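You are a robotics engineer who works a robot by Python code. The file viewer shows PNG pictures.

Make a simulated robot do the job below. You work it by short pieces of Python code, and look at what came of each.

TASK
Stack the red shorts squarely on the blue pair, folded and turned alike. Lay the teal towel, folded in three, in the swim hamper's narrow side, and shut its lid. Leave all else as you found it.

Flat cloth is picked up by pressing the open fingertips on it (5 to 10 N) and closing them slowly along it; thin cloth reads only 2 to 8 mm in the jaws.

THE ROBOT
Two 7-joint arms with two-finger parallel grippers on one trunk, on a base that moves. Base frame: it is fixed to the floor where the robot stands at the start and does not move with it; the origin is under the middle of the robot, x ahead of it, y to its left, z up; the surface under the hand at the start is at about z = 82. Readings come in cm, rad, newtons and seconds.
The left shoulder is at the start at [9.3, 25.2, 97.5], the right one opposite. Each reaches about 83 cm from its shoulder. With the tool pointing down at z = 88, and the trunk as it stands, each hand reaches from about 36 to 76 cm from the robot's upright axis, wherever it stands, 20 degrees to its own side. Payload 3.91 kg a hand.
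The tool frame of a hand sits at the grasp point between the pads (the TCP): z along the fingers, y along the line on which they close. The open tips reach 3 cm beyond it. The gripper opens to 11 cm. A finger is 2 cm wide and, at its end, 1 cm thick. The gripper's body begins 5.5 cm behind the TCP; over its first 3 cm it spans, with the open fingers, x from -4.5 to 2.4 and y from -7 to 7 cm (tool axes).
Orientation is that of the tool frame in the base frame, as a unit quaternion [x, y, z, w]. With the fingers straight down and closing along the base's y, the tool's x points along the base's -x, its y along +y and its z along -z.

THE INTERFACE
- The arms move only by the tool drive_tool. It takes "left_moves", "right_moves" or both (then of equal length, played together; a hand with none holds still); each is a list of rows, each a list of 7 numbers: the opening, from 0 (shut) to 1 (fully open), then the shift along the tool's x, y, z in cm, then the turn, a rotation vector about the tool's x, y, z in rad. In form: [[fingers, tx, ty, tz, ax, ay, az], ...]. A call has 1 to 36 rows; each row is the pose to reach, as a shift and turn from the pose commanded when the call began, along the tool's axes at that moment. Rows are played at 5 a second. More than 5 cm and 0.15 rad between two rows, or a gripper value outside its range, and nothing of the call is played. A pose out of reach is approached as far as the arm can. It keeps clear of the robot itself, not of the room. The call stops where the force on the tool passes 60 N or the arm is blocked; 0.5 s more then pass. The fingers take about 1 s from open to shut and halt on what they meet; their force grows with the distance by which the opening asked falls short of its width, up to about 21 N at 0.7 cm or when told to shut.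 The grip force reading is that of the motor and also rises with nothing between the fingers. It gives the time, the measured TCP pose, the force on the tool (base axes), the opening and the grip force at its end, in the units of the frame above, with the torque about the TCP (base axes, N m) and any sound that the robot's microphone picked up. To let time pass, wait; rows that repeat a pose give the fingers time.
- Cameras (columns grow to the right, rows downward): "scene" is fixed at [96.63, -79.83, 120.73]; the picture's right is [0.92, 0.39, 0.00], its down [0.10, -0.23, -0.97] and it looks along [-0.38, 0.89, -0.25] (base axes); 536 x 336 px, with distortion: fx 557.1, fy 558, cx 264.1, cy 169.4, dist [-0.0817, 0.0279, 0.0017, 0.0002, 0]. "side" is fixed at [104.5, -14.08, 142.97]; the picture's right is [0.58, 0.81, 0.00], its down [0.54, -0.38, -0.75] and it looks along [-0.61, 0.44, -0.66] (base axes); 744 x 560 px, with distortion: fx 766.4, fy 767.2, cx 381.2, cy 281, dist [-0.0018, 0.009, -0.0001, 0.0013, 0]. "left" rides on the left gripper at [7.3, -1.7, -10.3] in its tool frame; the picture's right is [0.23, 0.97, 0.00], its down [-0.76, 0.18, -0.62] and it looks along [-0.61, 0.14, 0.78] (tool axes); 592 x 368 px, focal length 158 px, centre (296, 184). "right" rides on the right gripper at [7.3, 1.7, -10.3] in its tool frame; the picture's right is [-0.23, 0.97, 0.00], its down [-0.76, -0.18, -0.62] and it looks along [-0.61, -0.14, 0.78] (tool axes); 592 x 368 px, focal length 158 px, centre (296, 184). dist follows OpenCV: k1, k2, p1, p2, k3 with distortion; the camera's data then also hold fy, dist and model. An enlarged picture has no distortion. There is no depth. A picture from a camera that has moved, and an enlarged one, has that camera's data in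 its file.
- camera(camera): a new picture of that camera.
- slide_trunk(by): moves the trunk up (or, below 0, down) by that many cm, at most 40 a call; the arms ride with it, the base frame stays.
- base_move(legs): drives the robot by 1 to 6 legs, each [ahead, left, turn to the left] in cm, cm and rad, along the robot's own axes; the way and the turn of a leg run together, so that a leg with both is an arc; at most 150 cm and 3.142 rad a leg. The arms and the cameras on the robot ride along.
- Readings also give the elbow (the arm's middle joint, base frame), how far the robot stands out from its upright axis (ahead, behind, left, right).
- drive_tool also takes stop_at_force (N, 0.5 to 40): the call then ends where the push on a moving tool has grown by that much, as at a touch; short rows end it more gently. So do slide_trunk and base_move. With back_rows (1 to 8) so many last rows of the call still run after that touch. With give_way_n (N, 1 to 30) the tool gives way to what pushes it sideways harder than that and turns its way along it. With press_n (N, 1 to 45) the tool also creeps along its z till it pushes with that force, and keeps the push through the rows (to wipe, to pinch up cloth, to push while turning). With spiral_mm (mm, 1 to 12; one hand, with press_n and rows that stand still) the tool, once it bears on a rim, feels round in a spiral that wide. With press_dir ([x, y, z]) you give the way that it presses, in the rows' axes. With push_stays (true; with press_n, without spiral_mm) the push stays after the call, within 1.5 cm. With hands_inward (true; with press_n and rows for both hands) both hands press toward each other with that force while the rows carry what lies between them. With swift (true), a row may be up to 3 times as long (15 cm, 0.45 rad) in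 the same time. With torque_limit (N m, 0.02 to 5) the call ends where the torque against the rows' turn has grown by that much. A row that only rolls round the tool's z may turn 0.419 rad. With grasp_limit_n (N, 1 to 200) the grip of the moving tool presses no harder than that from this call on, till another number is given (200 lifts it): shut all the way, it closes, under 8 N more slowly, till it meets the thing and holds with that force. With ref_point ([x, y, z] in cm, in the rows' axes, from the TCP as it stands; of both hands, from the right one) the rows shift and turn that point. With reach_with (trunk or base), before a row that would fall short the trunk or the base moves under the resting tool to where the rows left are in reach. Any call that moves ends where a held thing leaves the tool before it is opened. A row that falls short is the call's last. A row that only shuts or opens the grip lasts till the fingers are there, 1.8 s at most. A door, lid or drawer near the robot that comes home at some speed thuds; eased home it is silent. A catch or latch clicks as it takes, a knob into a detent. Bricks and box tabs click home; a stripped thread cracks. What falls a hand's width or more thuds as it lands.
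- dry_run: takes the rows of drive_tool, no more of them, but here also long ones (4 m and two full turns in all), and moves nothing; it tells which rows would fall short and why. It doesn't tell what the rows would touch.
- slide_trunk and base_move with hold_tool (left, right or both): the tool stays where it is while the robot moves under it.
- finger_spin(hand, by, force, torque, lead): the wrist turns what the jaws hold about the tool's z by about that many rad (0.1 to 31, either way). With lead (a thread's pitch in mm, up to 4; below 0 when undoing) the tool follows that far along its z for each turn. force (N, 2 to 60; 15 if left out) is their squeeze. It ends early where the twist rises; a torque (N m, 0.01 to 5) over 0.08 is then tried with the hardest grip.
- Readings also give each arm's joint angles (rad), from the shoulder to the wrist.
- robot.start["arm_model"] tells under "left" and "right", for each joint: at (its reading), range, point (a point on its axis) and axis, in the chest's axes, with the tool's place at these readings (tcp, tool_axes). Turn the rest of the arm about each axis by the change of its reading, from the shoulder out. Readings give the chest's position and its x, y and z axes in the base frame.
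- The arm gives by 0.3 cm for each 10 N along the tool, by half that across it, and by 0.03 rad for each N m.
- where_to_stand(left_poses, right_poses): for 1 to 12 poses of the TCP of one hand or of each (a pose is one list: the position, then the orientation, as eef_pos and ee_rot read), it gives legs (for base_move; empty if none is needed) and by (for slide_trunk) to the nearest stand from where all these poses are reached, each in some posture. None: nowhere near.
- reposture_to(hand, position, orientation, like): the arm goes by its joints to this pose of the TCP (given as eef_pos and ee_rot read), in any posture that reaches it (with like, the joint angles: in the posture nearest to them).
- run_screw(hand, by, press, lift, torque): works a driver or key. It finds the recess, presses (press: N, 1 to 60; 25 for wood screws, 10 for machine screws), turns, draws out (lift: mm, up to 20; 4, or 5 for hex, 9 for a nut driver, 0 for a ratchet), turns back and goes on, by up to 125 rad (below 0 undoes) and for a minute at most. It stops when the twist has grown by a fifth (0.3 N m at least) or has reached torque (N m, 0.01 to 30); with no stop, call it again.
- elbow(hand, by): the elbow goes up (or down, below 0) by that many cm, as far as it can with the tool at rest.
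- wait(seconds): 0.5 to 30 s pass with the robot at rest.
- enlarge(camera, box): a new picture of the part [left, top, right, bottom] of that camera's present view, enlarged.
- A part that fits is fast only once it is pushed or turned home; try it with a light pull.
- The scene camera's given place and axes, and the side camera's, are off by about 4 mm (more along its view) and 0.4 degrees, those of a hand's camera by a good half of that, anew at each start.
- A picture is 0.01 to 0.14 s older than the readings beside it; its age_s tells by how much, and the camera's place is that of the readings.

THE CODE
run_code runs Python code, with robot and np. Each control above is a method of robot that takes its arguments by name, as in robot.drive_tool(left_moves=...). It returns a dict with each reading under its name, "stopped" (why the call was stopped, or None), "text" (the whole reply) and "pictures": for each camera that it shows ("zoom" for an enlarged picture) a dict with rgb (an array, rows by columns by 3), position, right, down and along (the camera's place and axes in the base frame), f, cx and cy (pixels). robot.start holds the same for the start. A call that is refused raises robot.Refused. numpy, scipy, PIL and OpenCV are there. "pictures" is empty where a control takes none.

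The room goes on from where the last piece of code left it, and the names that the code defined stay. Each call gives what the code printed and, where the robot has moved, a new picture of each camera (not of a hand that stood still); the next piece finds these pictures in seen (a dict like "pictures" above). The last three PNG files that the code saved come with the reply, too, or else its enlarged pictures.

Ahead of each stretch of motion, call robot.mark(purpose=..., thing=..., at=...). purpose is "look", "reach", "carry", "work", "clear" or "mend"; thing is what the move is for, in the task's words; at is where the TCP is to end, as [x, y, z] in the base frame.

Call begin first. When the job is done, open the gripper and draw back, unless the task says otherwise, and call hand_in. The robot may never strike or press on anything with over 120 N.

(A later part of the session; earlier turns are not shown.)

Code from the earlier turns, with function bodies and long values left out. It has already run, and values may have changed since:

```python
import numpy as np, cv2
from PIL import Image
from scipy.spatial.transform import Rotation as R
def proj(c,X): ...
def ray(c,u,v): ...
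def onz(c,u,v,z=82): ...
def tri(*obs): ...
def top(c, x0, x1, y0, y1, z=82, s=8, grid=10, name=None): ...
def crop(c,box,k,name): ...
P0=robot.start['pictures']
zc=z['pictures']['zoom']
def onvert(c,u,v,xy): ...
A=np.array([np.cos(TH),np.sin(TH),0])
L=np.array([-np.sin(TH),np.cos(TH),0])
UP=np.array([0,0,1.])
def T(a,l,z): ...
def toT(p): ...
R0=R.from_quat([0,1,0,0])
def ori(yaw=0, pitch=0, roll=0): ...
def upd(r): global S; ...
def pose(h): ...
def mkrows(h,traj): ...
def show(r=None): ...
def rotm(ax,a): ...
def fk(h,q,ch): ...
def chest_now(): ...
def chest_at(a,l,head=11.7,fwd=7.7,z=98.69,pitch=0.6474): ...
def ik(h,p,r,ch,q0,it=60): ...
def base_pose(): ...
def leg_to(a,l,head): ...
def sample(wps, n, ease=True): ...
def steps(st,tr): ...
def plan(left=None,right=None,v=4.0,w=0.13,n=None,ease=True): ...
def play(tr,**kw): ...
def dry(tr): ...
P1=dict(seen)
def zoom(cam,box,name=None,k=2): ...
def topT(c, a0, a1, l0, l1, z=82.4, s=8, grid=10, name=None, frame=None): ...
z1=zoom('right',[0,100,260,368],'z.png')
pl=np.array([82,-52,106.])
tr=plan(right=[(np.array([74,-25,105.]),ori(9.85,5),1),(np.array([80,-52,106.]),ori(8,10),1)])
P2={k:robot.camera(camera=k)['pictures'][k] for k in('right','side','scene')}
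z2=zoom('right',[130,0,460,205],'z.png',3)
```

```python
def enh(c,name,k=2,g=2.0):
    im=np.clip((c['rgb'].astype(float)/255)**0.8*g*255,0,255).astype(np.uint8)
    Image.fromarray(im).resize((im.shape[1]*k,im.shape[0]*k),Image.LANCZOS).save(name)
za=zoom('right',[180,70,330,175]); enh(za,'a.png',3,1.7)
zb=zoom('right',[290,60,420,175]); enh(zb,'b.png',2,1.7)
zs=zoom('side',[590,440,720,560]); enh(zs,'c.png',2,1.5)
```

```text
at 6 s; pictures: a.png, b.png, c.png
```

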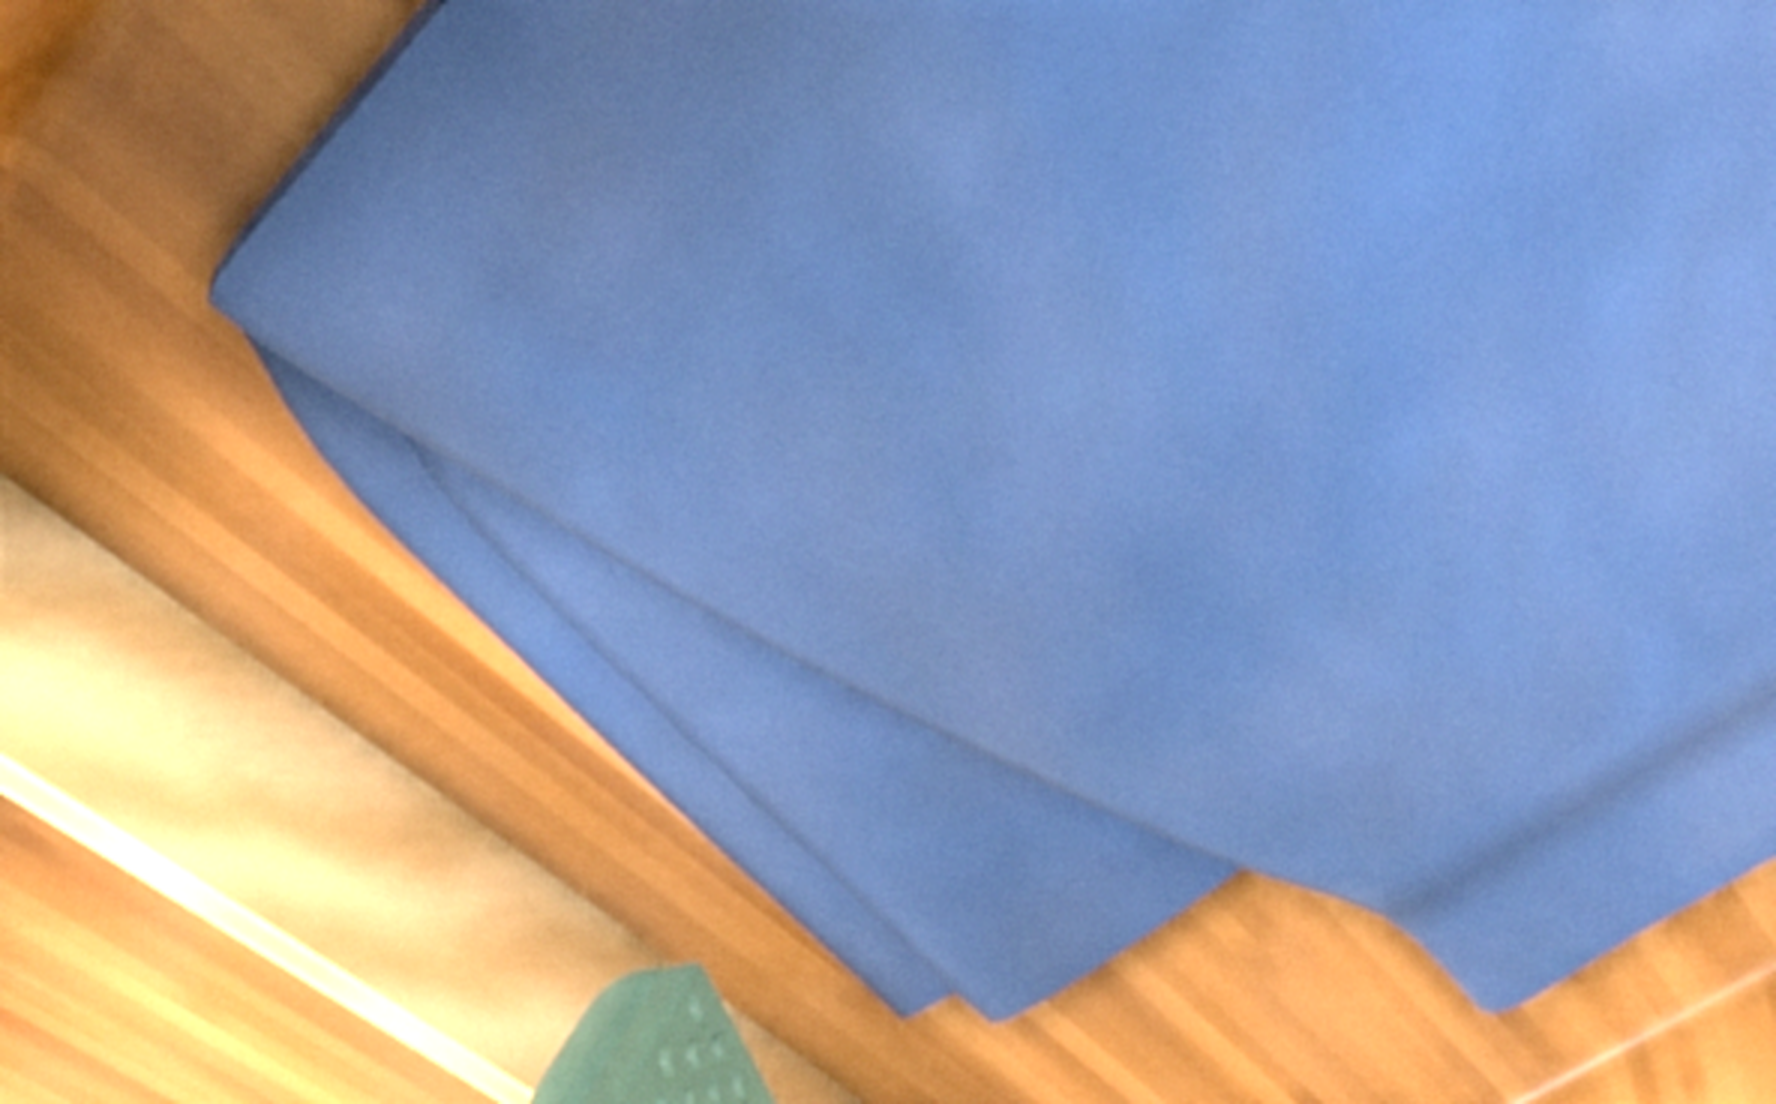

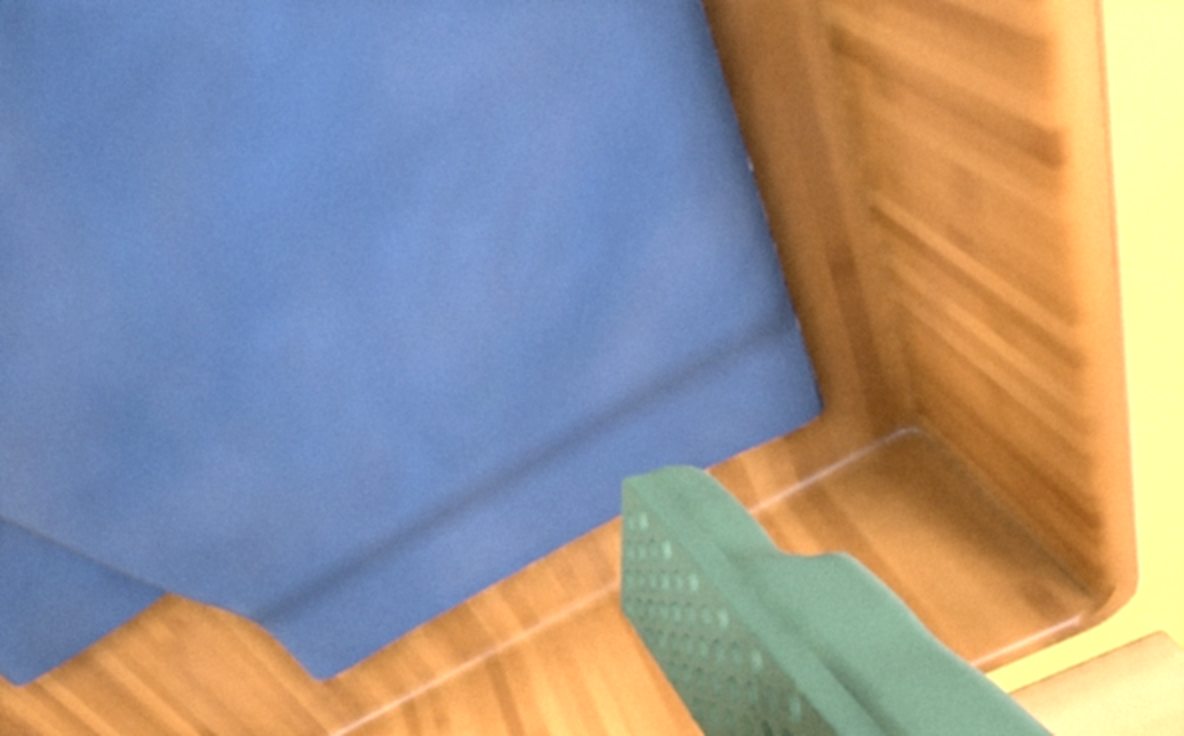

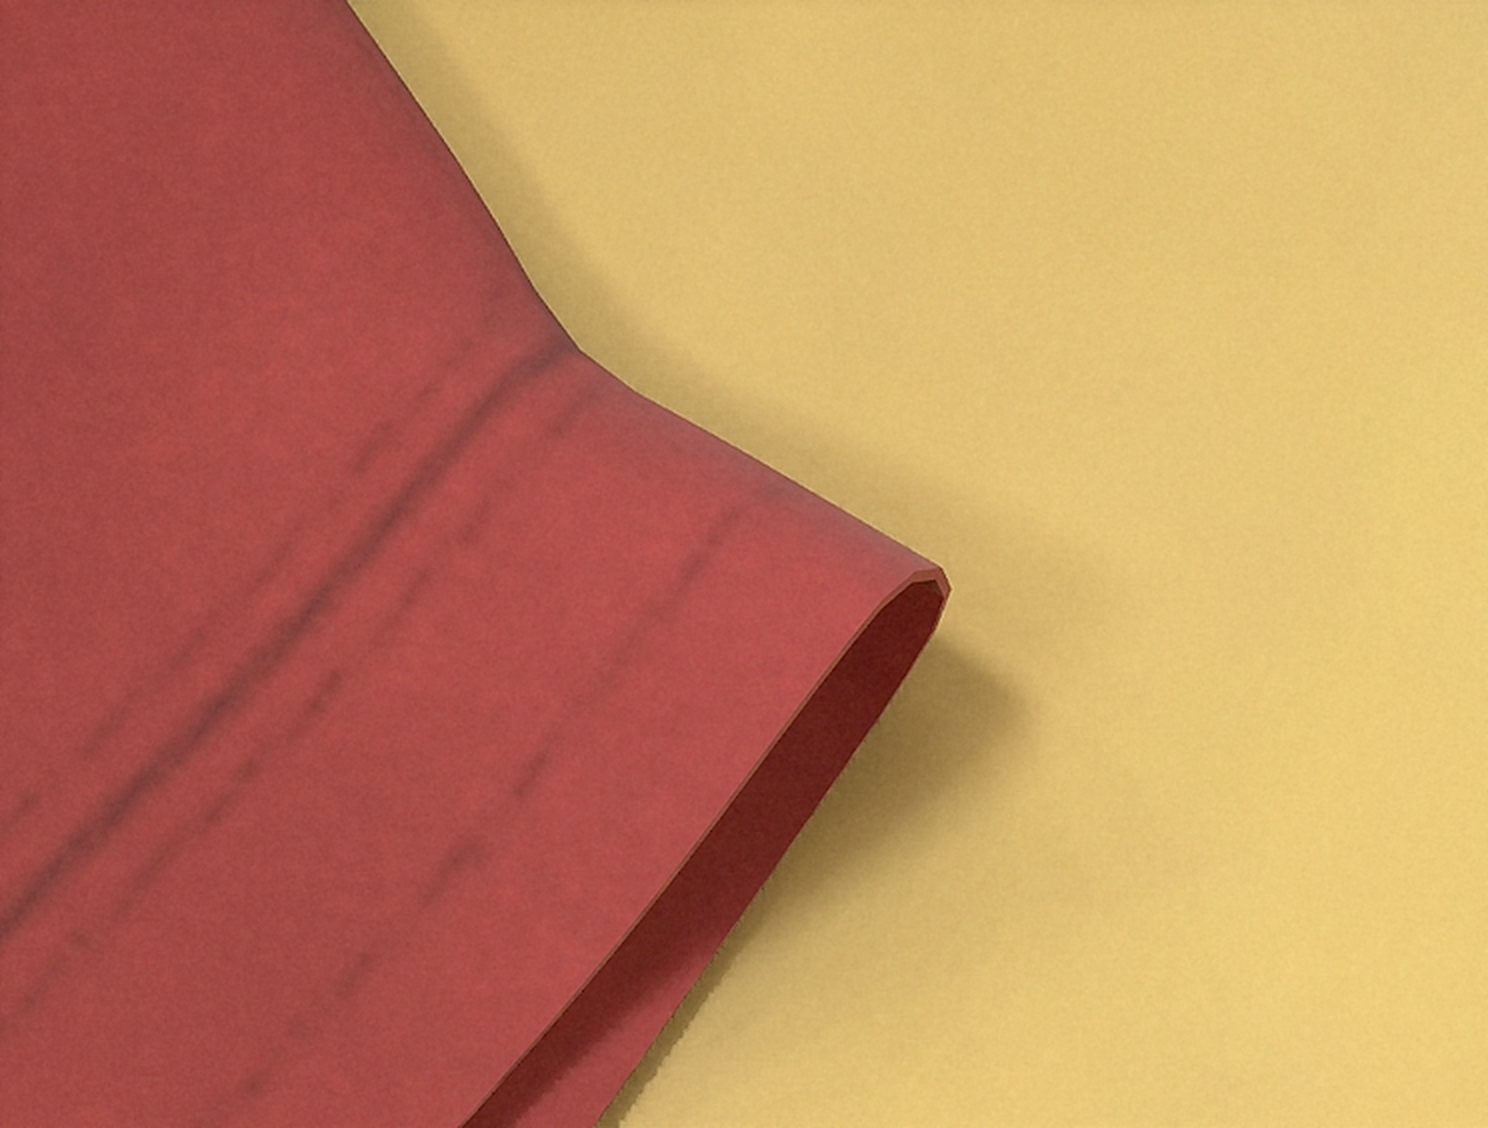

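```python
c2=P2['right']
print('rim BL',tri((z1,385/2,388/2),(z2,1660/3,825/3),(P0['scene'],407,311)))
print('rim FR',tri((zc,167,256),(c2,76,194)))
print('divider front top',tri((zc,214.5,190),(z2,25/3,655/3)))
print('divider front bottom',tri((zc,255,152),(z2,145/3,562/3)))
print('divider back bottom',tri((z1,295/2,405/2),(z2,803/3,1040/3)))
print('divider back top',tri((z1,250/2,453/2),(c2,276,211)))
print('blue FR',tri((zc,274,151),(za,210/3,295/3)))
print('blue hem',tri((z1,200/2,356/2),(za,905/3,1018/3)))
print('lid corner',tri((z1,390/2,402/2),(z2,1690/3,853/3),(P0['scene'],413,301.5)))
print('rim BR',onz(z1,160/2,530/2,93.3))
print('red waist R',tri((c2,472,141),(P0['scene'],433,329)))
hh=np.radians(31.7); HA=np.array([np.cos(hh),np.sin(hh),0]); HL=np.array([-np.sin(hh),np.cos(hh),0]); HO=np.array([60.5,-45.8,0])
def H(a,l,z): return HO+a*HA+l*HL+z*UP
def toH(p): p=np.asarray(p,float)-HO; return np.array([p@HA,p@HL,p[2]]).round(2)
HF=(HO,HA,HL)
topT(z2,-5,45,-45,8,z=84,s=18,grid=5,name='a.png',frame=HF)
topT(c2,-8,45,-70,10,z=93.3,s=14,grid=5,name='b.png',frame=HF)
```

```text
rim BL (array([ 90.13, -27.15,  92.97]), [0.08, 0.19, 0.17])
rim FR (array([ 92.43, -96.63,  93.53]), [0.35, 0.35])
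divider front top (array([ 81.39, -77.89,  88.95]), [0.22, 0.22])
divider front bottom (array([ 81.32, -77.14,  82.93]), [0.49, 0.49])
divider back bottom (array([109.35, -58.93,  83.39]), [0.25, 0.25])
divider back top (array([110.27, -59.84,  89.19]), [0.31, 0.31])
blue FR (array([ 80.11, -69.77,  84.33]), [0.1, 0.1])
blue hem (array([ 99.14, -63.4 ,  82.35]), [0.22, 0.22])
lid corner (array([ 90.66, -26.43,  93.86]), [0.06, 0.19, 0.24])
rim BR [121.90502093 -77.40453675  93.3       ]
red waist R (array([ 92.41, -15.65,  86.26]), [1.23, 1.23])
at 6 s; pictures: a.png, b.png
```

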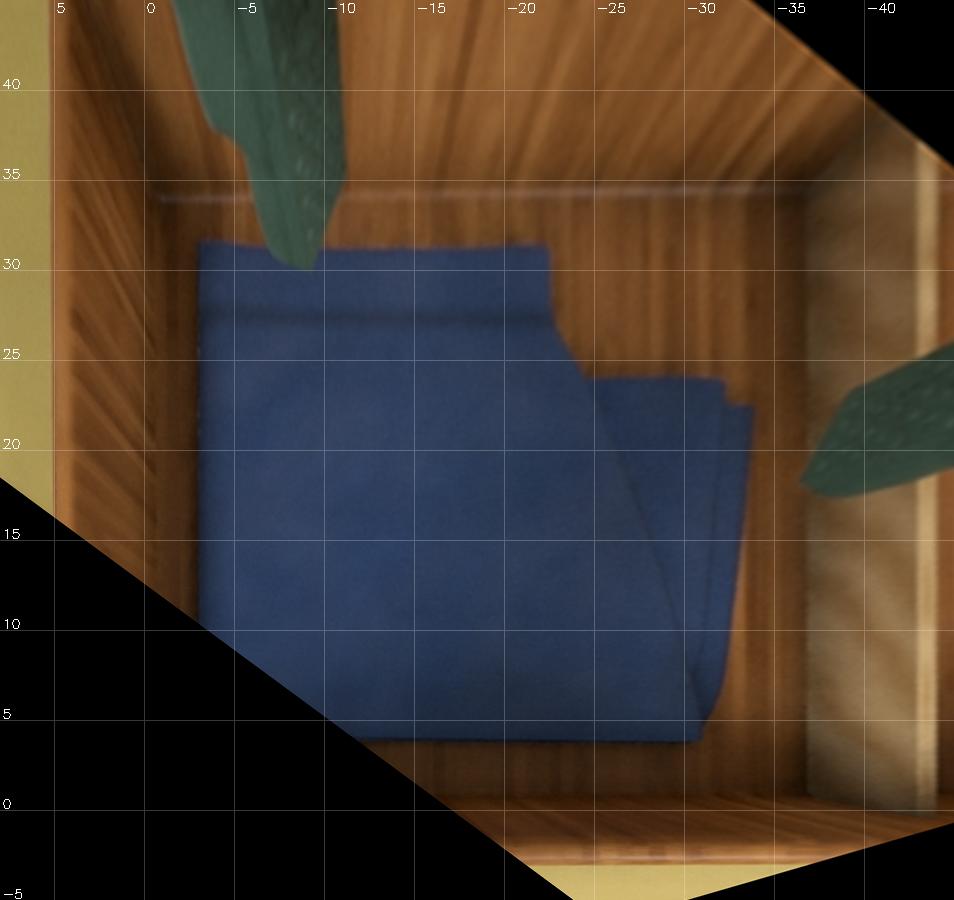

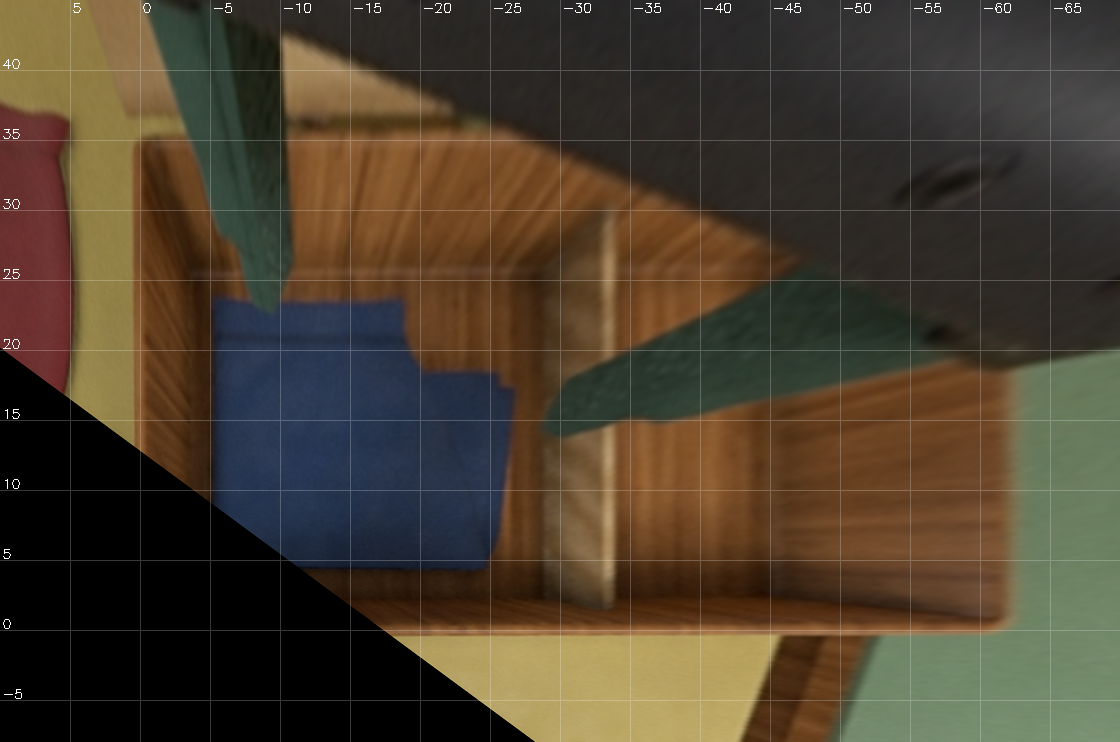

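```python
sd=P2['side']
for nm,(u,v) in dict(hemLo=(374,222),hemLi=(200,341),hemRi=(147,376),crotch=(294,459),notch=(477,304),waistL=(676,504),bandL=(636,477)).items():
    print(nm,toT(onz(sd,u,v,82.9)))
print('waistR',toT(onz(c2,472,141,82.9)),toT(onz(c2,480,131,82.9)))
print('hemRo',toT(onz(P1['right'],1,22,82.7)),toT(onz(P0['right'],157,174,82.7)))
print('left cam',[toT(onz(P1['left'],u,v,82.9)) for u,v in[(300,32),(110,115),(264,150)]])
def PQ(p,r): return [float(x) for x in p]+[float(x) for x in r.as_quat()]
def oT(yaw=0,pitch=0,roll=0):
    # table frame; pitch about the closing axis first, then roll about the table's a axis
    return R.from_euler('z',11.7+yaw,degrees=True)*R.from_euler('x',roll,degrees=True)*R.from_euler('y',-pitch,degrees=True)*R0
for sh in (0,24):
  for pf in (20,35):
    lp=[PQ(T(49,21,85.5),oT(0,0,0)),PQ(T(49,-9+sh/2,112),oT(0,0,0)),PQ(T(49,-39+sh,86),oT(0,0,25))]
    rp=[PQ(T(88,9,85.3),oT(0,pf,0)),PQ(T(88,-9+sh/2,98),oT(0,pf,0)),PQ(T(88,-27+sh,86),oT(0,pf,25))]
    print(sh,pf,robot.where_to_stand(left_poses=lp,right_poses=rp)['text'].replace('\n',' '))
```

```text
hemLo [44.6  22.88 82.9 ]
hemLi [45.38 -5.65 82.9 ]
hemRi [ 45.42 -12.5   82.9 ]
crotch [64.3  -9.07 82.9 ]
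notch [63.91 19.56 82.9 ]
waistL [92.79 10.84 82.9 ]
bandL [88.79 10.96 82.9 ]
waistR [ 92.32 -28.55  82.9 ] [ 89.65 -28.16  82.9 ]
hemRo [ 45.2  -40.11  82.7 ] [ 45.54 -40.08  82.7 ]
left cam [array([45.65, 22.69, 82.9 ]), array([63.77, -7.93, 82.9 ]), array([64.41, 19.69, 82.9 ])]
0 20 legs: None by: None
0 35 legs: None by: None
24 20 legs: None by: None
24 35 legs: None by: None
at 6 s; pictures: scene, side
```

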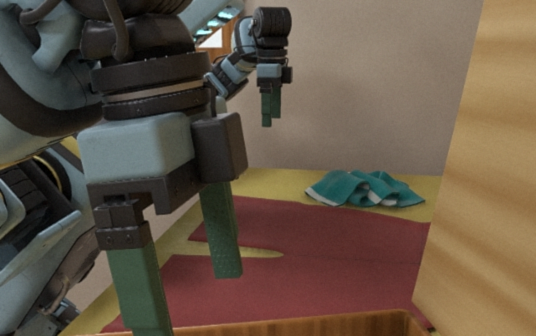

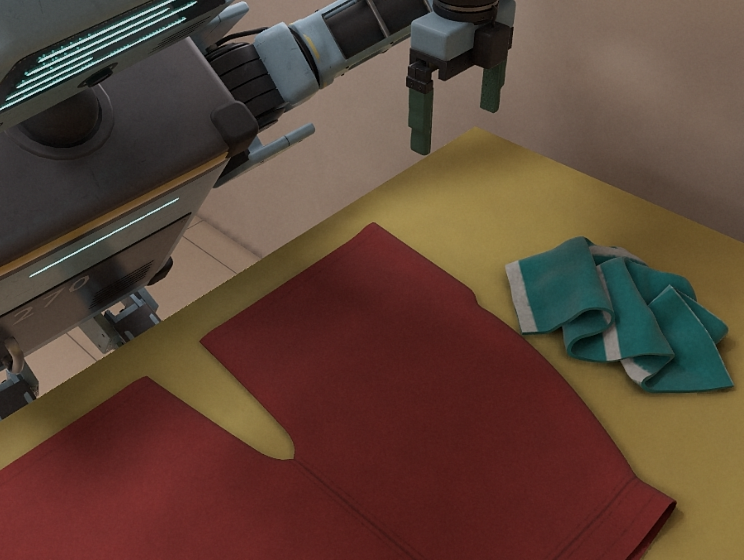

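```python
def wts(l=None,r=None):
    kw={}
    if l: kw['left_poses']=[PQ(*x) for x in l]
    if r: kw['right_poses']=[PQ(*x) for x in r]
    return robot.where_to_stand(**kw)['text'].replace('\n',' ')
print('pick',wts([(T(49,21,85.5),oT())],[(T(88,9,85.3),oT(0,30,0))]))
print('apex',wts([(T(49,-9,112),oT())],[(T(88,-9,98),oT(0,30,0))]))
print('apex p30',wts([(T(49,-9,112),oT(0,30))],[(T(88,-9,98),oT(0,30,0))]))
print('apex 106',wts([(T(49,-9,106),oT(0,0))],[(T(88,-9,98),oT(0,30,0))]))
print('put',wts([(T(49,-39,86),oT(0,0,25))],[(T(88,-27,86),oT(0,30,25))]))
print('put0',wts([(T(49,-39,86),oT(0,0,0))],[(T(88,-27,86),oT(0,30,0))]))
print('swap pick',wts([(T(88,9,85.3),oT(0,30,0))],[(T(49,21,85.5),oT())]))
print('swap apex',wts([(T(88,-9,98),oT(0,30,0))],[(T(49,-9,112),oT())]))
print('swap put',wts([(T(88,-27,86),oT(0,30,25))],[(T(49,-39,86),oT(0,0,25))]))
for z_ in (105,112,118,124):
    print(z_,wts([(T(60,5,z_),oT())],[(T(60,-23,z_),oT())]))
```

```text
pick legs: [[0.0, 15.0, 0.0], [0.0, 0.0, 0.262]] by: 0.0
apex legs: [[0.0, 0.0, 0.262]] by: 20.0
apex p30 legs: [[0.0, -7.5, 0.0], [0.0, 0.0, 0.524]] by: 20.0
apex 106 legs: [[0.0, 7.5, 0.0], [0.0, 0.0, 0.262]] by: 20.0
put legs: [[7.5, -30.0, 0.0], [0.0, 0.0, 0.262]] by: 20.0
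put0 legs: [[7.5, -22.5, 0.0], [0.0, 0.0, 0.262]] by: 20.0
swap pick legs: [[7.5, 22.5, 0.0], [0.0, 0.0, -0.262]] by: 20.0
swap apex legs: [[0.0, 7.5, 0.0], [0.0, 0.0, -0.524]] by: 20.0
swap put legs: [[0.0, -22.5, 0.0], [0.0, 0.0, -0.262]] by: 0.0
105 legs: [] by: 10.0
112 legs: [] by: 10.0
118 legs: [] by: 10.0
124 legs: [] by: 20.0
at 6 s; pictures: scene, side
```

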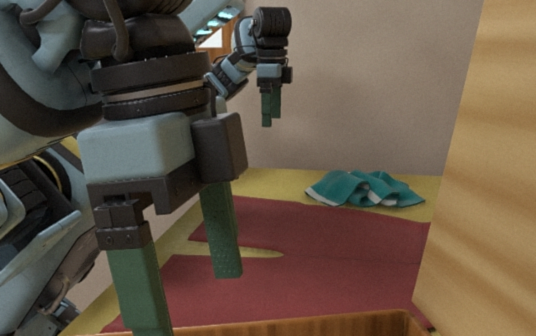

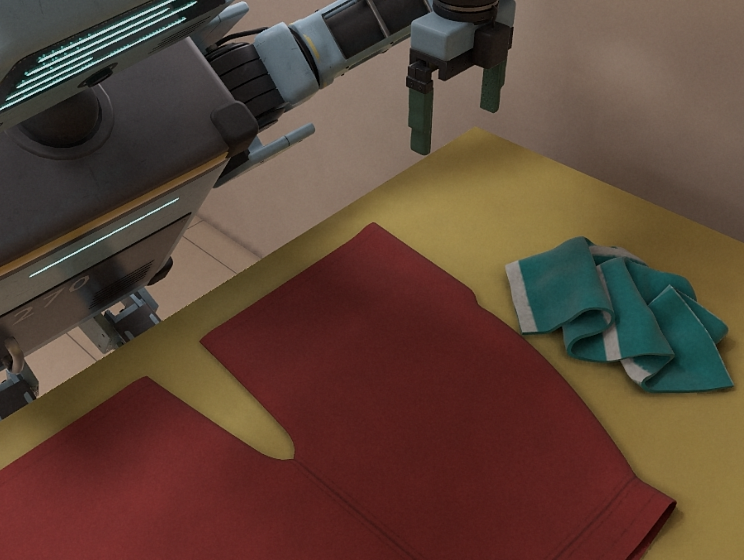

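```python
robot.mark(purpose='reach',thing='red shorts',at=[80,-52,106])
r=upd(robot.slide_trunk(by=20,hold_tool='both')); show(r); print(r['text'])
```

```text
t 10.1 stopped None base [20.54, -4.98, 0.207] chest [23.74, -4.06, 118.11]
  left [49.8, 35.41, 102.31] T [ 55.95  24.58 102.31] F [0.2, 0.1, 0.1] gap 11.0 gf 0.0 q [2.403, 1.286, -1.915, 2.246, -1.424, 1.555, -2.21] elb [25.09, 53.8, 121.4]
  right [79.98, -51.97, 105.93] T [ 67.78 -67.11 105.93] F [0.1, 0.0, 0.1] gap 11.0 gf 0.0 q [2.484, 1.346, -1.984, 1.424, 1.642, -1.503, 0.124] elb [46.51, -57.61, 121.19]
t: 10.1
left_eef_pos: [49.8, 35.41, 102.31]
left_ee_rot: [-0.1, 0.995, -0.002, -0.004]
left_wrist_force: [0.2, 0.1, 0.1]
left_moment: [0.0, 0.03, 0.0]
left_finger_gap: 11.0
left_grip_force: 0.0
left_joint angles: [2.403, 1.286, -1.915, 2.246, -1.424, 1.555, -2.21]
left_elbow: [25.09, 53.8, 121.4]
right_eef_pos: [79.98, -51.97, 105.93]
right_ee_rot: [-0.072, 0.994, 0.004, 0.086]
right_wrist_force: [0.1, 0.0, 0.1]
right_moment: [0.0, 0.01, 0.0]
right_finger_gap: 11.0
right_grip_force: 0.0
right_joint angles: [2.484, 1.346, -1.984, 1.424, 1.642, -1.503, 0.124]
right_elbow: [46.51, -57.61, 121.19]
trunk travel left (down, up): [-43.3, 8.1]
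robot x, y, heading: [20.54, -4.98, 0.207]
stands out: [52.0, 28.0, 64.0, 66.0]
chest position: [23.74, -4.06, 118.11]
chest axes: [[0.9009, 0.189, -0.3908], [-0.2053, 0.9787, 0.0], [0.3825, 0.0802, 0.9205]]
at 10 s; pictures: scene, side
```

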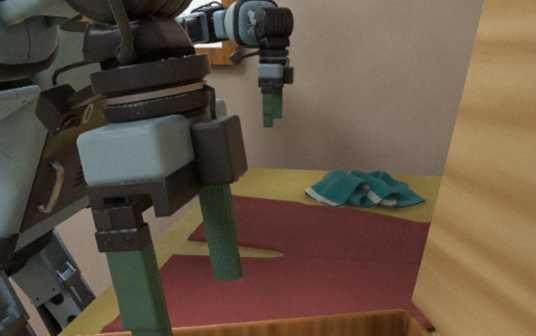

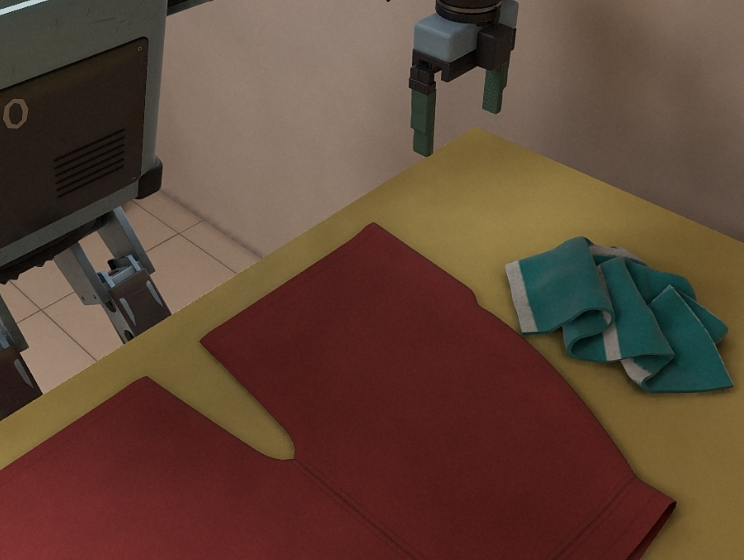

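```python
zs1=zoom('scene',[0,190,130,336],'a.png',2)
zs2=zoom('side',[0,170,220,430],'b.png',2)
print(zs1['rgb'].shape,zs2['rgb'].shape)
```

```text
(332, 536, 3) (564, 744, 3)
at 10 s; pictures: a.png, b.png
```

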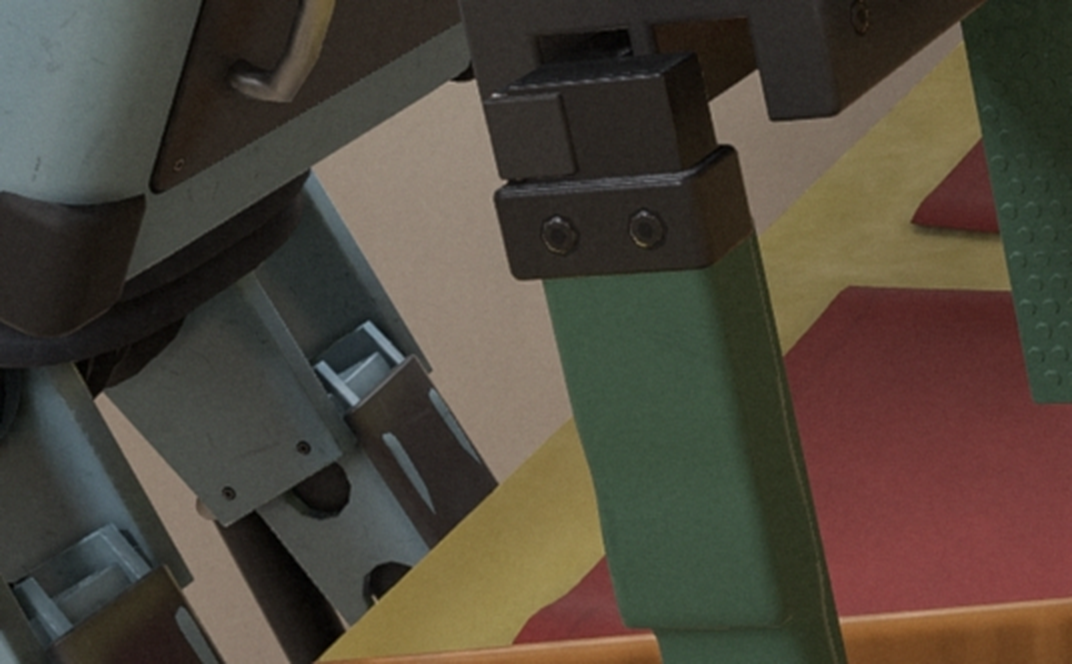

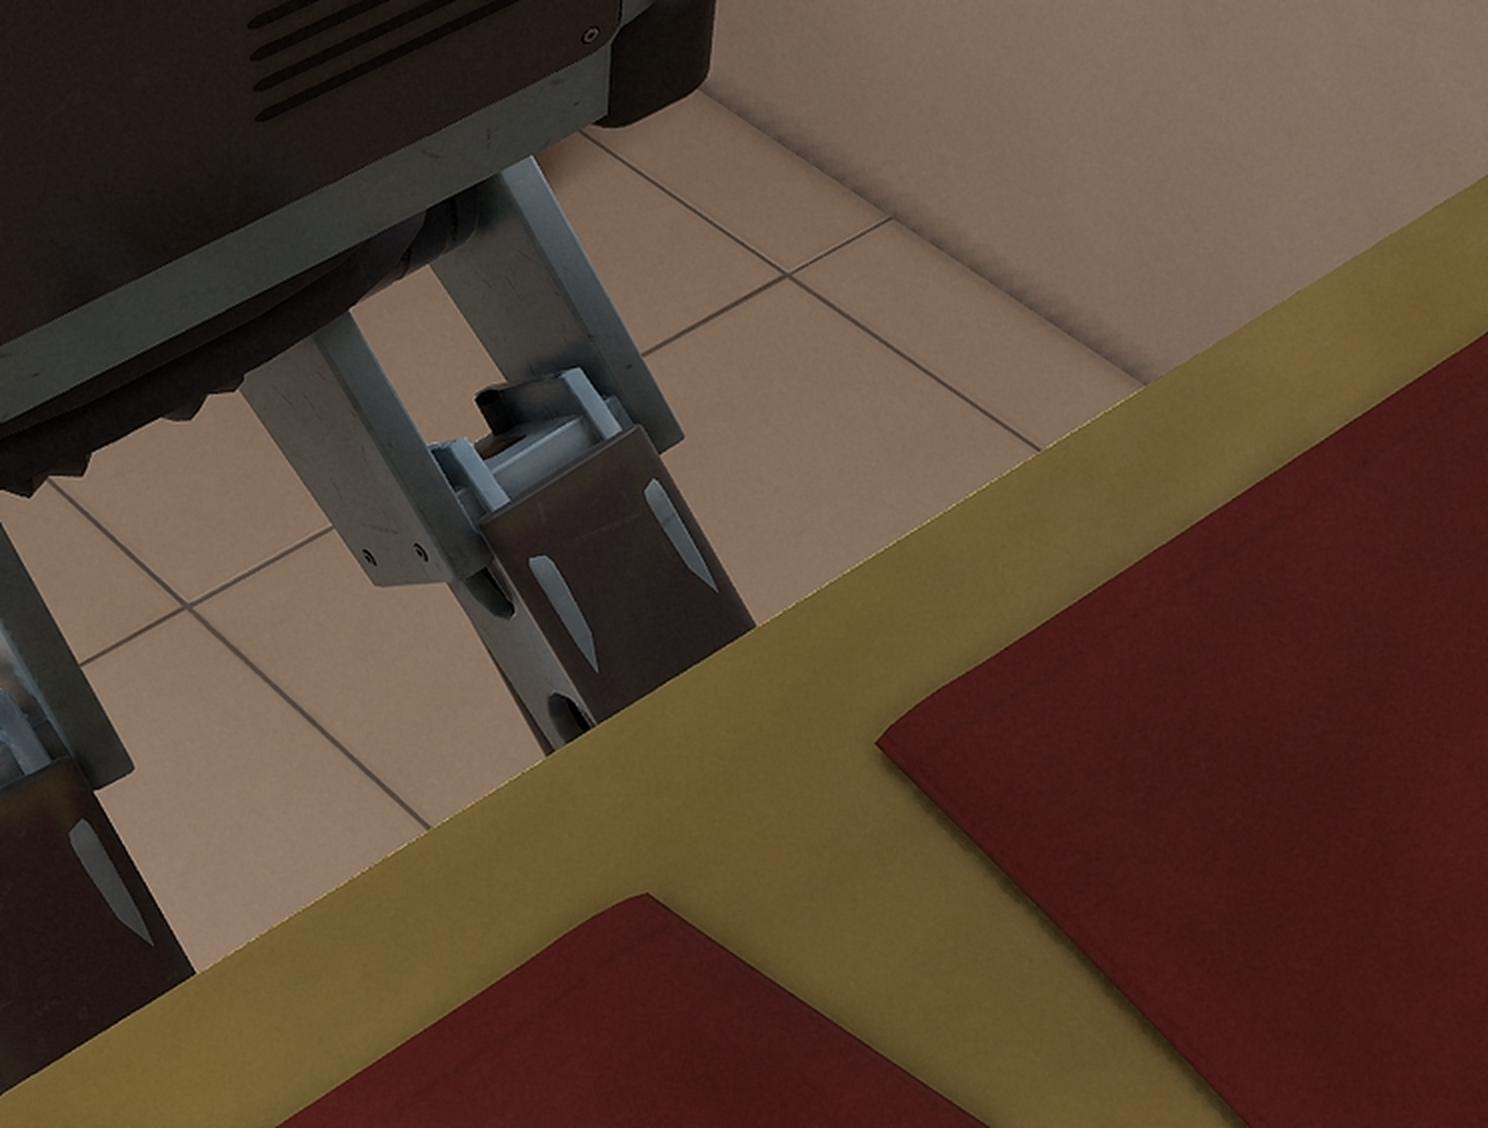

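```python
for a,b in [((412,355),(638,424)),((345,415),(480,522)),((432,390),(655,480)),((478,460),(716,590)),((433,512),(597,672))]:
    X,e=tri((zs1,a[0]/2,a[1]/2),(zs2,b[0]/2,b[1]/2)); print(toT(X)-np.array([19.1,-9,0]),e)
def frame_of(a,l,head):
    p=T(a,l,0); return p,R.from_euler('z',11.7+head,degrees=True)
def frame_now():
    x,y,h=base_pose(); return np.array([x,y,0]),R.from_euler('z',h)
def emu(p,r,st):
    # a pose seen from stand st, put where it would lie for the robot as it stands
    p1,r1=frame_of(*st); p0,r0=frame_now(); q=r0*r1.inv()
    return p0+q.apply(np.asarray(p)-p1),q*r
import re
def dryposes(lp,rp):
    kw={}
    if lp: kw['left_moves']=mkrows('left',[(p,r,.5) for p,r in lp])
    if rp: kw['right_moves']=mkrows('right',[(p,r,.5) for p,r in rp])
    t=robot.dry_run(**kw)['text']
    return re.sub(r'; with reach_with[^)]*|\(1 is at the shoulder\)','',t).replace('\n',' | ')
import time
def fold_poses(an,af,pn,pf,hn=27,hf=14,lean=25):
    # returns near / far lists of (a,l,z,pitch,roll,phase)
    N=[(an,21,92,pn,0,0),(an,21,85.5,pn,0,0),(an,12,98,pn,0,0),(an,3,85+hn,pn,5,0),(an,-21,85+hn,pn,5,1),(an,-30,99,pn,lean*.6,1),(an,-39,86,pn,lean,1)]
    F=[(af,9.5,92,pf,0,0),(af,9.5,85.3,pf,0,0),(af,6.5,92,pf,0,0),(af,3,85+hf,pf,5,0),(af,-21,85+hf,pf,5,1),(af,-24,92,pf,lean*.6,1),(af,-27,86,pf,lean,1)]
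    return N,F
def test(st,N,F,near='left',D=24):
    def cv(X): return [emu(T(a,l,z),oT(0,p,ro),(st[0],st[1]-D*ph,st[2])) for a,l,z,p,ro,ph in X]
    n,f=cv(N),cv(F)
    return dryposes(n,f) if near=='left' else dryposes(f,n)
t0=time.time()
for st in [(20,0,15),(20,-9,25),(22,-4,15),(22,3,0),(24,0,10)]:
    N,F=fold_poses(49,88,0,35)
    print(st,test(st,N,F),time.time()-t0)
```

```text
[-3.37 13.37 69.59] [0.34, 0.34]
[-3.25  7.11 69.36] [0.32, 0.32]
[-2.18 12.89 68.07] [0.36, 0.36]
[1.000e-02 1.294e+01 6.442e+01] [0.26, 0.26]
[ 0.34  7.94 64.28] [0.29, 0.29]
(20, 0, 15) left hand would fall short: row 6, 7 (row 6: the arm would meet the robot's body; short by 3.0 cm and 0.035 rad; no clear posture reaches the last pose from here; it does with the base -14.1 cm ahead and -14.1 to the left) 0.39545226097106934
(20, -9, 25) left hand would fall short: row 7 (row 7: the arm would meet the robot's body; short by 12.9 cm and 0.157 rad; no clear posture reaches the last pose from here; it does with the base -7.1 cm ahead and -7.1 to the left; it does with the tool turned by [-0.506, 0.122, 0.0] rad about the base axes) 0.7620904445648193
(22, -4, 15) left hand would fall short: row 4, 5, 7 (row 4: the arm would meet the robot's body; short by 1.0 cm and 0.0 rad; no clear posture reaches the last pose from here; it does with the base 0.0 cm ahead and -10.0 to the left; it does with the tool turned by [-0.524, 0.035, 0.0] rad about the base axes) 1.1290483474731445
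(22, 3, 0) left hand would fall short: row 1, 2, 4, 5, 7 (row 1: joint 4 at its end ; short by 7.3 cm and 0.0 rad; no clear posture reaches the last pose from here; it does with the base 0.0 cm ahead and -10.0 to the left; it does with the tool turned by [-0.506, -0.105, 0.0] rad about the base axes) 1.5081298351287842
(24, 0, 10) left hand would fall short: row 4, 5, 6, 7 (row 4: the arm would meet the robot's body; short by 6.9 cm and 0.035 rad; no clear posture reaches the last pose from here; it does with the base -14.1 cm ahead and -14.1 to the left) 1.9395408630371094
at 10 s; pictures: scene, side
```

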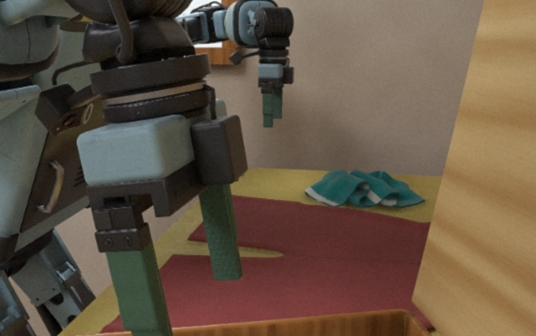

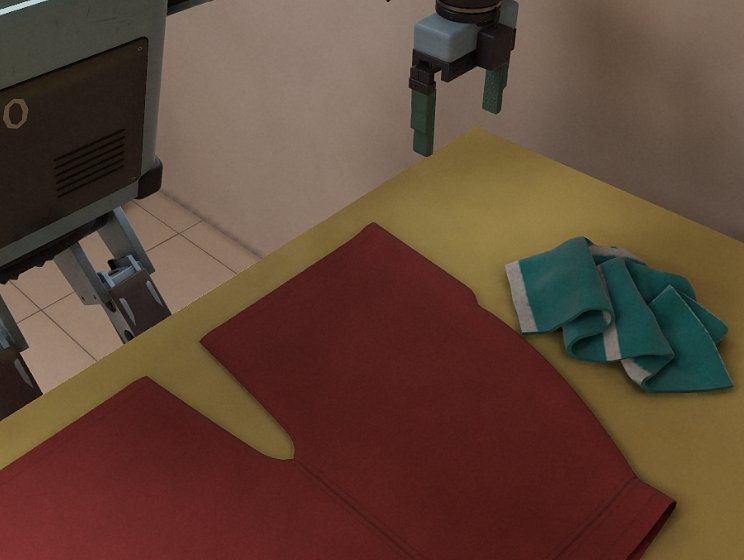

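```python
def fold_poses2(an,af,pn,pf,D,lean=25):
    rn,rf=30,18.3; hn=min(27,np.sqrt(rn**2-(D/2)**2)-1); hf=np.sqrt(rf**2-(D/2)**2)-1
    c=-9
    N=[(an,21,92,pn,0,0),(an,21,85.5,pn,0,0),(an,(21+c+D/2)/2,85+hn/2,pn,0,0),(an,c+D/2,85+hn,pn,5,0),(an,c-D/2,85+hn,pn,5,1),(an,(-39+c-D/2)/2,85+hn/2,pn,lean*.6,1),(an,-39,86,pn,lean,1)]
    F=[(af,9.5,92,pf,0,0),(af,9.5,85.3,pf,0,0),(af,(9.5+c+D/2)/2,85+hf/2,pf,0,0),(af,c+D/2,85+hf,pf,5,0),(af,c-D/2,85+hf,pf,5,1),(af,(-27+c-D/2)/2,85+hf/2,pf,lean*.6,1),(af,-27,86,pf,lean,1)]
    return N,F
res=[]
for pn in (0,-20):
  for a_ in (17,20,23):
    for hd,ls in ((10,(-4,2)),(20,(-12,-5,1)),(30,(-18,-11,-4))):
      for l_ in ls:
        N,F=fold_poses2(49,88,pn,35,28)
        t=test((a_,l_,hd),N,F,D=28)
        print(pn,a_,l_,hd,re.findall(r'(left|right) hand would fall short: row ([\d, ]+).*?short by ([\d.]+)',t) or t)
```

```text
0 17 -4 10 [('left', '7 ', '3.6'), ('right', '2, 3 ', '4.3')]
0 17 2 10 [('left', '7 ', '11.9')]
0 17 -12 20 [('right', '1, 2, 3 ', '0.3')]
0 17 -5 20 [('left', '7 ', '9.5')]
0 17 1 20 [('left', '6, 7 ', '4.7')]
0 17 -18 30 [('right', '2, 3 ', '6.4')]
0 17 -11 30 [('left', '7 ', '9.3')]
0 17 -4 30 [('left', '6, 7 ', '4.7')]
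0 20 -4 10 [('left', '7 ', '3.6')]
0 20 2 10 [('left', '7 ', '11.9')]
0 20 -12 20 every row is in reach
0 20 -5 20 [('left', '7 ', '9.5')]
0 20 1 20 [('left', '6, 7 ', '3.8')]
0 20 -18 30 every row is in reach
0 20 -11 30 [('left', '7 ', '8.3')]
0 20 -4 30 [('left', '6, 7 ', '3.8')]
0 23 -4 10 [('left', '4, 5, 7 ', '1.3')]
0 23 2 10 [('left', '4, 5, 6, 7 ', '3.4')]
0 23 -12 20 every row is in reach
0 23 -5 20 [('left', '7 ', '9.5')]
0 23 1 20 [('left', '4, 5, 6, 7 ', '3.4')]
0 23 -18 30 every row is in reach
0 23 -11 30 [('left', '7 ', '8.3')]
0 23 -4 30 [('left', '4, 5, 6, 7 ', '1.1')]
-20 17 -4 10 [('left', '7 ', '3.6'), ('right', '2, 3 ', '4.3')]
-20 17 2 10 [('left', '7 ', '11.9')]
-20 17 -12 20 [('left', '7 ', '2.4'), ('right', '1, 2, 3 ', '0.3')]
-20 17 -5 20 [('left', '7 ', '10.7')]
-20 17 1 20 [('left', '6, 7 ', '5.7')]
-20 17 -18 30 [('left', '7 ', '3.6'), ('right', '2, 3 ', '6.4')]
-20 17 -11 30 [('left', '7 ', '11.9')]
-20 17 -4 30 [('left', '6, 7 ', '8.4')]
-20 20 -4 10 [('left', '7 ', '3.6')]
-20 20 2 10 [('left', '7 ', '10.7')]
-20 20 -12 20 [('left', '7 ', '1.0')]
-20 20 -5 20 [('left', '7 ', '9.5')]
-20 20 1 20 [('left', '6, 7 ', '4.6')]
-20 20 -18 30 [('left', '7 ', '2.1')]
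-20 20 -11 30 [('left', '7 ', '10.5')]
-20 20 -4 30 [('left', '6, 7 ', '6.6')]
-20 23 -4 10 [('left', '7 ', '3.6')]
-20 23 2 10 [('left', '7 ', '10.7')]
-20 23 -12 20 every row is in reach
-20 23 -5 20 [('left', '7 ', '9.5')]
-20 23 1 20 [('left', '6, 7 ', '3.8')]
-20 23 -18 30 every row is in reach
-20 23 -11 30 [('left', '7 ', '8.3')]
-20 23 -4 30 [('left', '6, 7 ', '4.6')]
at 10 s; pictures: scene, side
```

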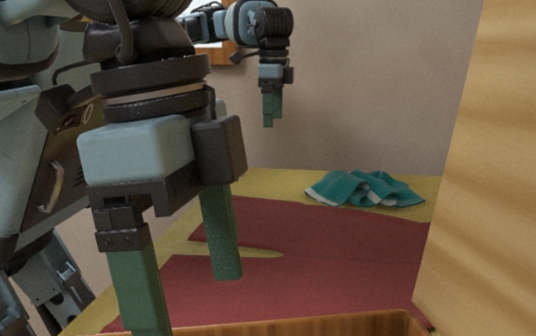

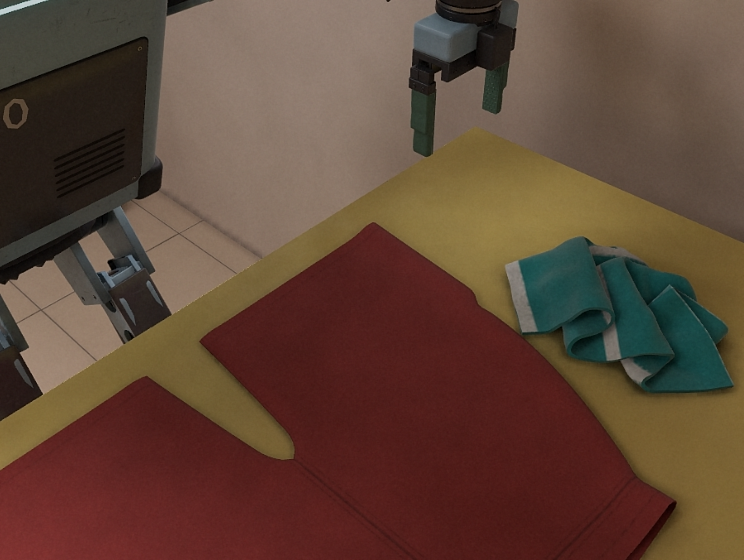

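```python
def onplane(c,u,v,p0,n):
    o,d=ray(c,u,v); return o+d*((p0-o)@n)/(d@n)
for u,v in[(413,301.5),(448,150),(483,0)]: print('lid edge',toH(onplane(P0['scene'],u,v,H(0,.5,0),HL)),toT(onplane(P0['scene'],u,v,H(0,.5,0),HL)))
def fold_poses3(an,af,pf,D,ln=25,lf=15):
    c=-8.9; rn,rf=27.9,16.4; hn=np.sqrt(rn**2-(D/2)**2)-1; hf=np.sqrt(rf**2-(D/2)**2)-1
    N=[(an,21.1,92,0,0,0),(an,21.1,85.5,0,0,0),(an,12,85+hn/2,0,0,0),(an,c+D/2,85+hn,0,8,0),(an,c-D/2,85+hn,0,8,1),(an,-30,85+hn/2,0,ln*.7,1),(an,-37,86,0,ln,1)]
    F=[(af,9.6,92,pf,0,0),(af,9.6,85.3,pf,0,0),(af,6,85+hf/2,pf,0,0),(af,c+D/2,85+hf,pf,5,0),(af,c-D/2,85+hf,pf,5,1),(af,-23,85+hf/2,pf,lf*.6,1),(af,-25.5,86,pf,lf,1)]
    return N,F
for pf in (15,25):
  for st in [(21,-13,22),(23,-13,22),(25,-13,22),(23,-10,20),(25,-10,20),(24,-16,28),(24,-7,15)]:
        N,F=fold_poses3(48.5,89.8,pf,24)
        t=test(st,N,F,D=24)
        print(pf,st,re.findall(r'(left|right) hand would fall short: row ([\d, ]+).*?short by ([\d.]+)',t) or t)
```

```text
lid edge [35.71  0.5  93.69] [ 83.34 -44.43  93.69]
lid edge [ 38.13   0.5  109.43] [ 85.62 -43.61 109.43]
lid edge [ 40.51   0.5  123.36] [ 87.85 -42.79 123.36]
15 (21, -13, 22) [('left', '7 ', '3.0'), ('right', '1, 2, 3 ', '3.6')]
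15 (23, -13, 22) [('left', '7 ', '3.1'), ('right', '1, 2, 3 ', '1.5')]
15 (25, -13, 22) [('left', '7 ', '3.3'), ('right', '2 ', '2.2')]
15 (23, -10, 20) [('left', '7 ', '6.6'), ('right', '2 ', '5.2')]
15 (25, -10, 20) [('left', '4, 5, 6, 7 ', '1.3')]
15 (24, -16, 28) [('left', '7 ', '2.2'), ('right', '2 ', '3.4')]
15 (24, -7, 15) [('left', '4, 5, 6, 7 ', '2.0'), ('right', '2 ', '2.7')]
25 (21, -13, 22) [('left', '7 ', '3.0'), ('right', '1, 2, 3 ', '0.5')]
25 (23, -13, 22) [('left', '7 ', '3.1')]
25 (25, -13, 22) [('left', '7 ', '3.3')]
25 (23, -10, 20) [('left', '7 ', '6.6')]
25 (25, -10, 20) [('left', '4, 5, 6, 7 ', '1.3')]
25 (24, -16, 28) [('left', '7 ', '2.2')]
25 (24, -7, 15) [('left', '4, 5, 6, 7 ', '2.0')]
at 10 s; pictures: scene, side
```

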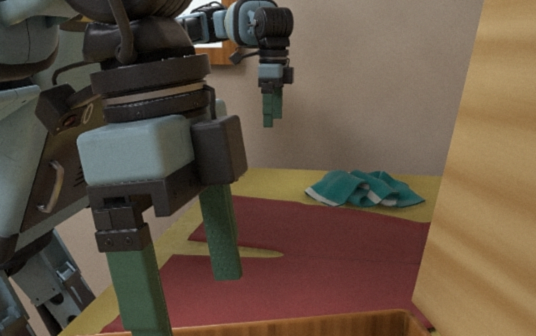

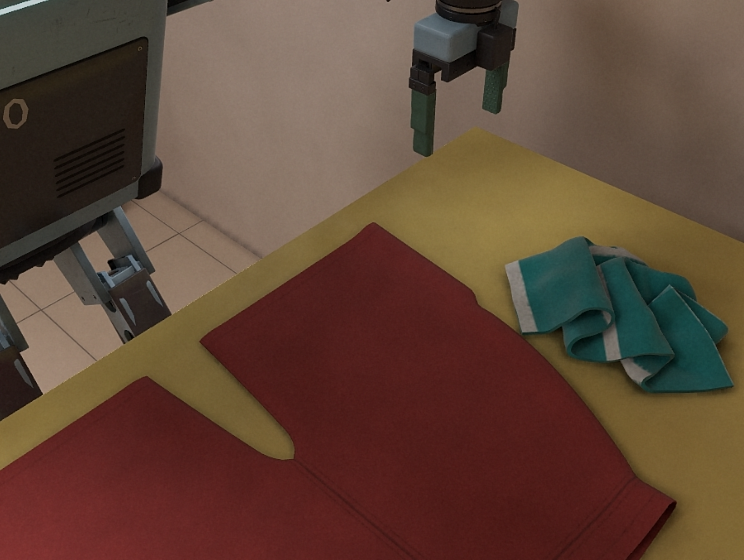

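```python
for pf in (25,30):
  for st in [(23.5,-15.5,22),(23.5,-14,20),(22.5,-14,22),(24,-17,24)]:
        N,F=fold_poses3(48.5,89.8,pf,26)
        t=test(st,N,F,D=26)
        print(pf,st,re.findall(r'(left|right) hand would fall short: row ([\d, ]+).*?short by ([\d.]+)',t) or t)
ST=(23.5,-15,22)
pL,rL=emu(T(48.5,21.1,93),oT(),ST); pR,rR=emu(T(89,9.6,93),oT(0,27),ST)
print(toT(pL),toT(pR))
tr=plan(left=[(pL,rL,.4)],right=[(T(69,-40,105),oT(-12,17),.7),(pR,rR,.4)])
print(len(tr['left']),dry(tr))
print([toT(t[0]).round(0).tolist() for t in tr['right']])
```

```text
25 (23.5, -15.5, 22) [('right', '1, 2, 3 ', '0.6')]
25 (23.5, -14, 20) [('right', '1, 2, 3 ', '0.3')]
25 (22.5, -14, 22) [('right', '2 ', '5.5')]
25 (24, -17, 24) [('right', '1, 2, 3 ', '0.5')]
30 (23.5, -15.5, 22) [('right', '2 ', '3.5')]
30 (23.5, -14, 20) [('right', '2 ', '2.7')]
30 (22.5, -14, 22) [('right', '2 ', '1.3')]
30 (24, -17, 24) [('right', '2 ', '2.9')]
[55.74 15.17 93.  ] [ 89.05 -10.57  93.  ]
20 every row is in reach
[[68.0, -65.0, 106.0], [67.0, -63.0, 106.0], [67.0, -60.0, 106.0], [67.0, -57.0, 106.0], [67.0, -54.0, 106.0], [67.0, -50.0, 106.0], [68.0, -46.0, 105.0], [68.0, -43.0, 105.0], [69.0, -39.0, 105.0], [70.0, -35.0, 104.0], [72.0, -32.0, 104.0], [73.0, -28.0, 103.0], [75.0, -25.0, 101.0], [77.0, -22.0, 100.0], [80.0, -20.0, 99.0], [82.0, -17.0, 97.0], [84.0, -15.0, 96.0], [86.0, -13.0, 95.0], [88.0, -12.0, 94.0], [89.0, -11.0, 93.0]]
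at 10 s; pictures: scene, side
```

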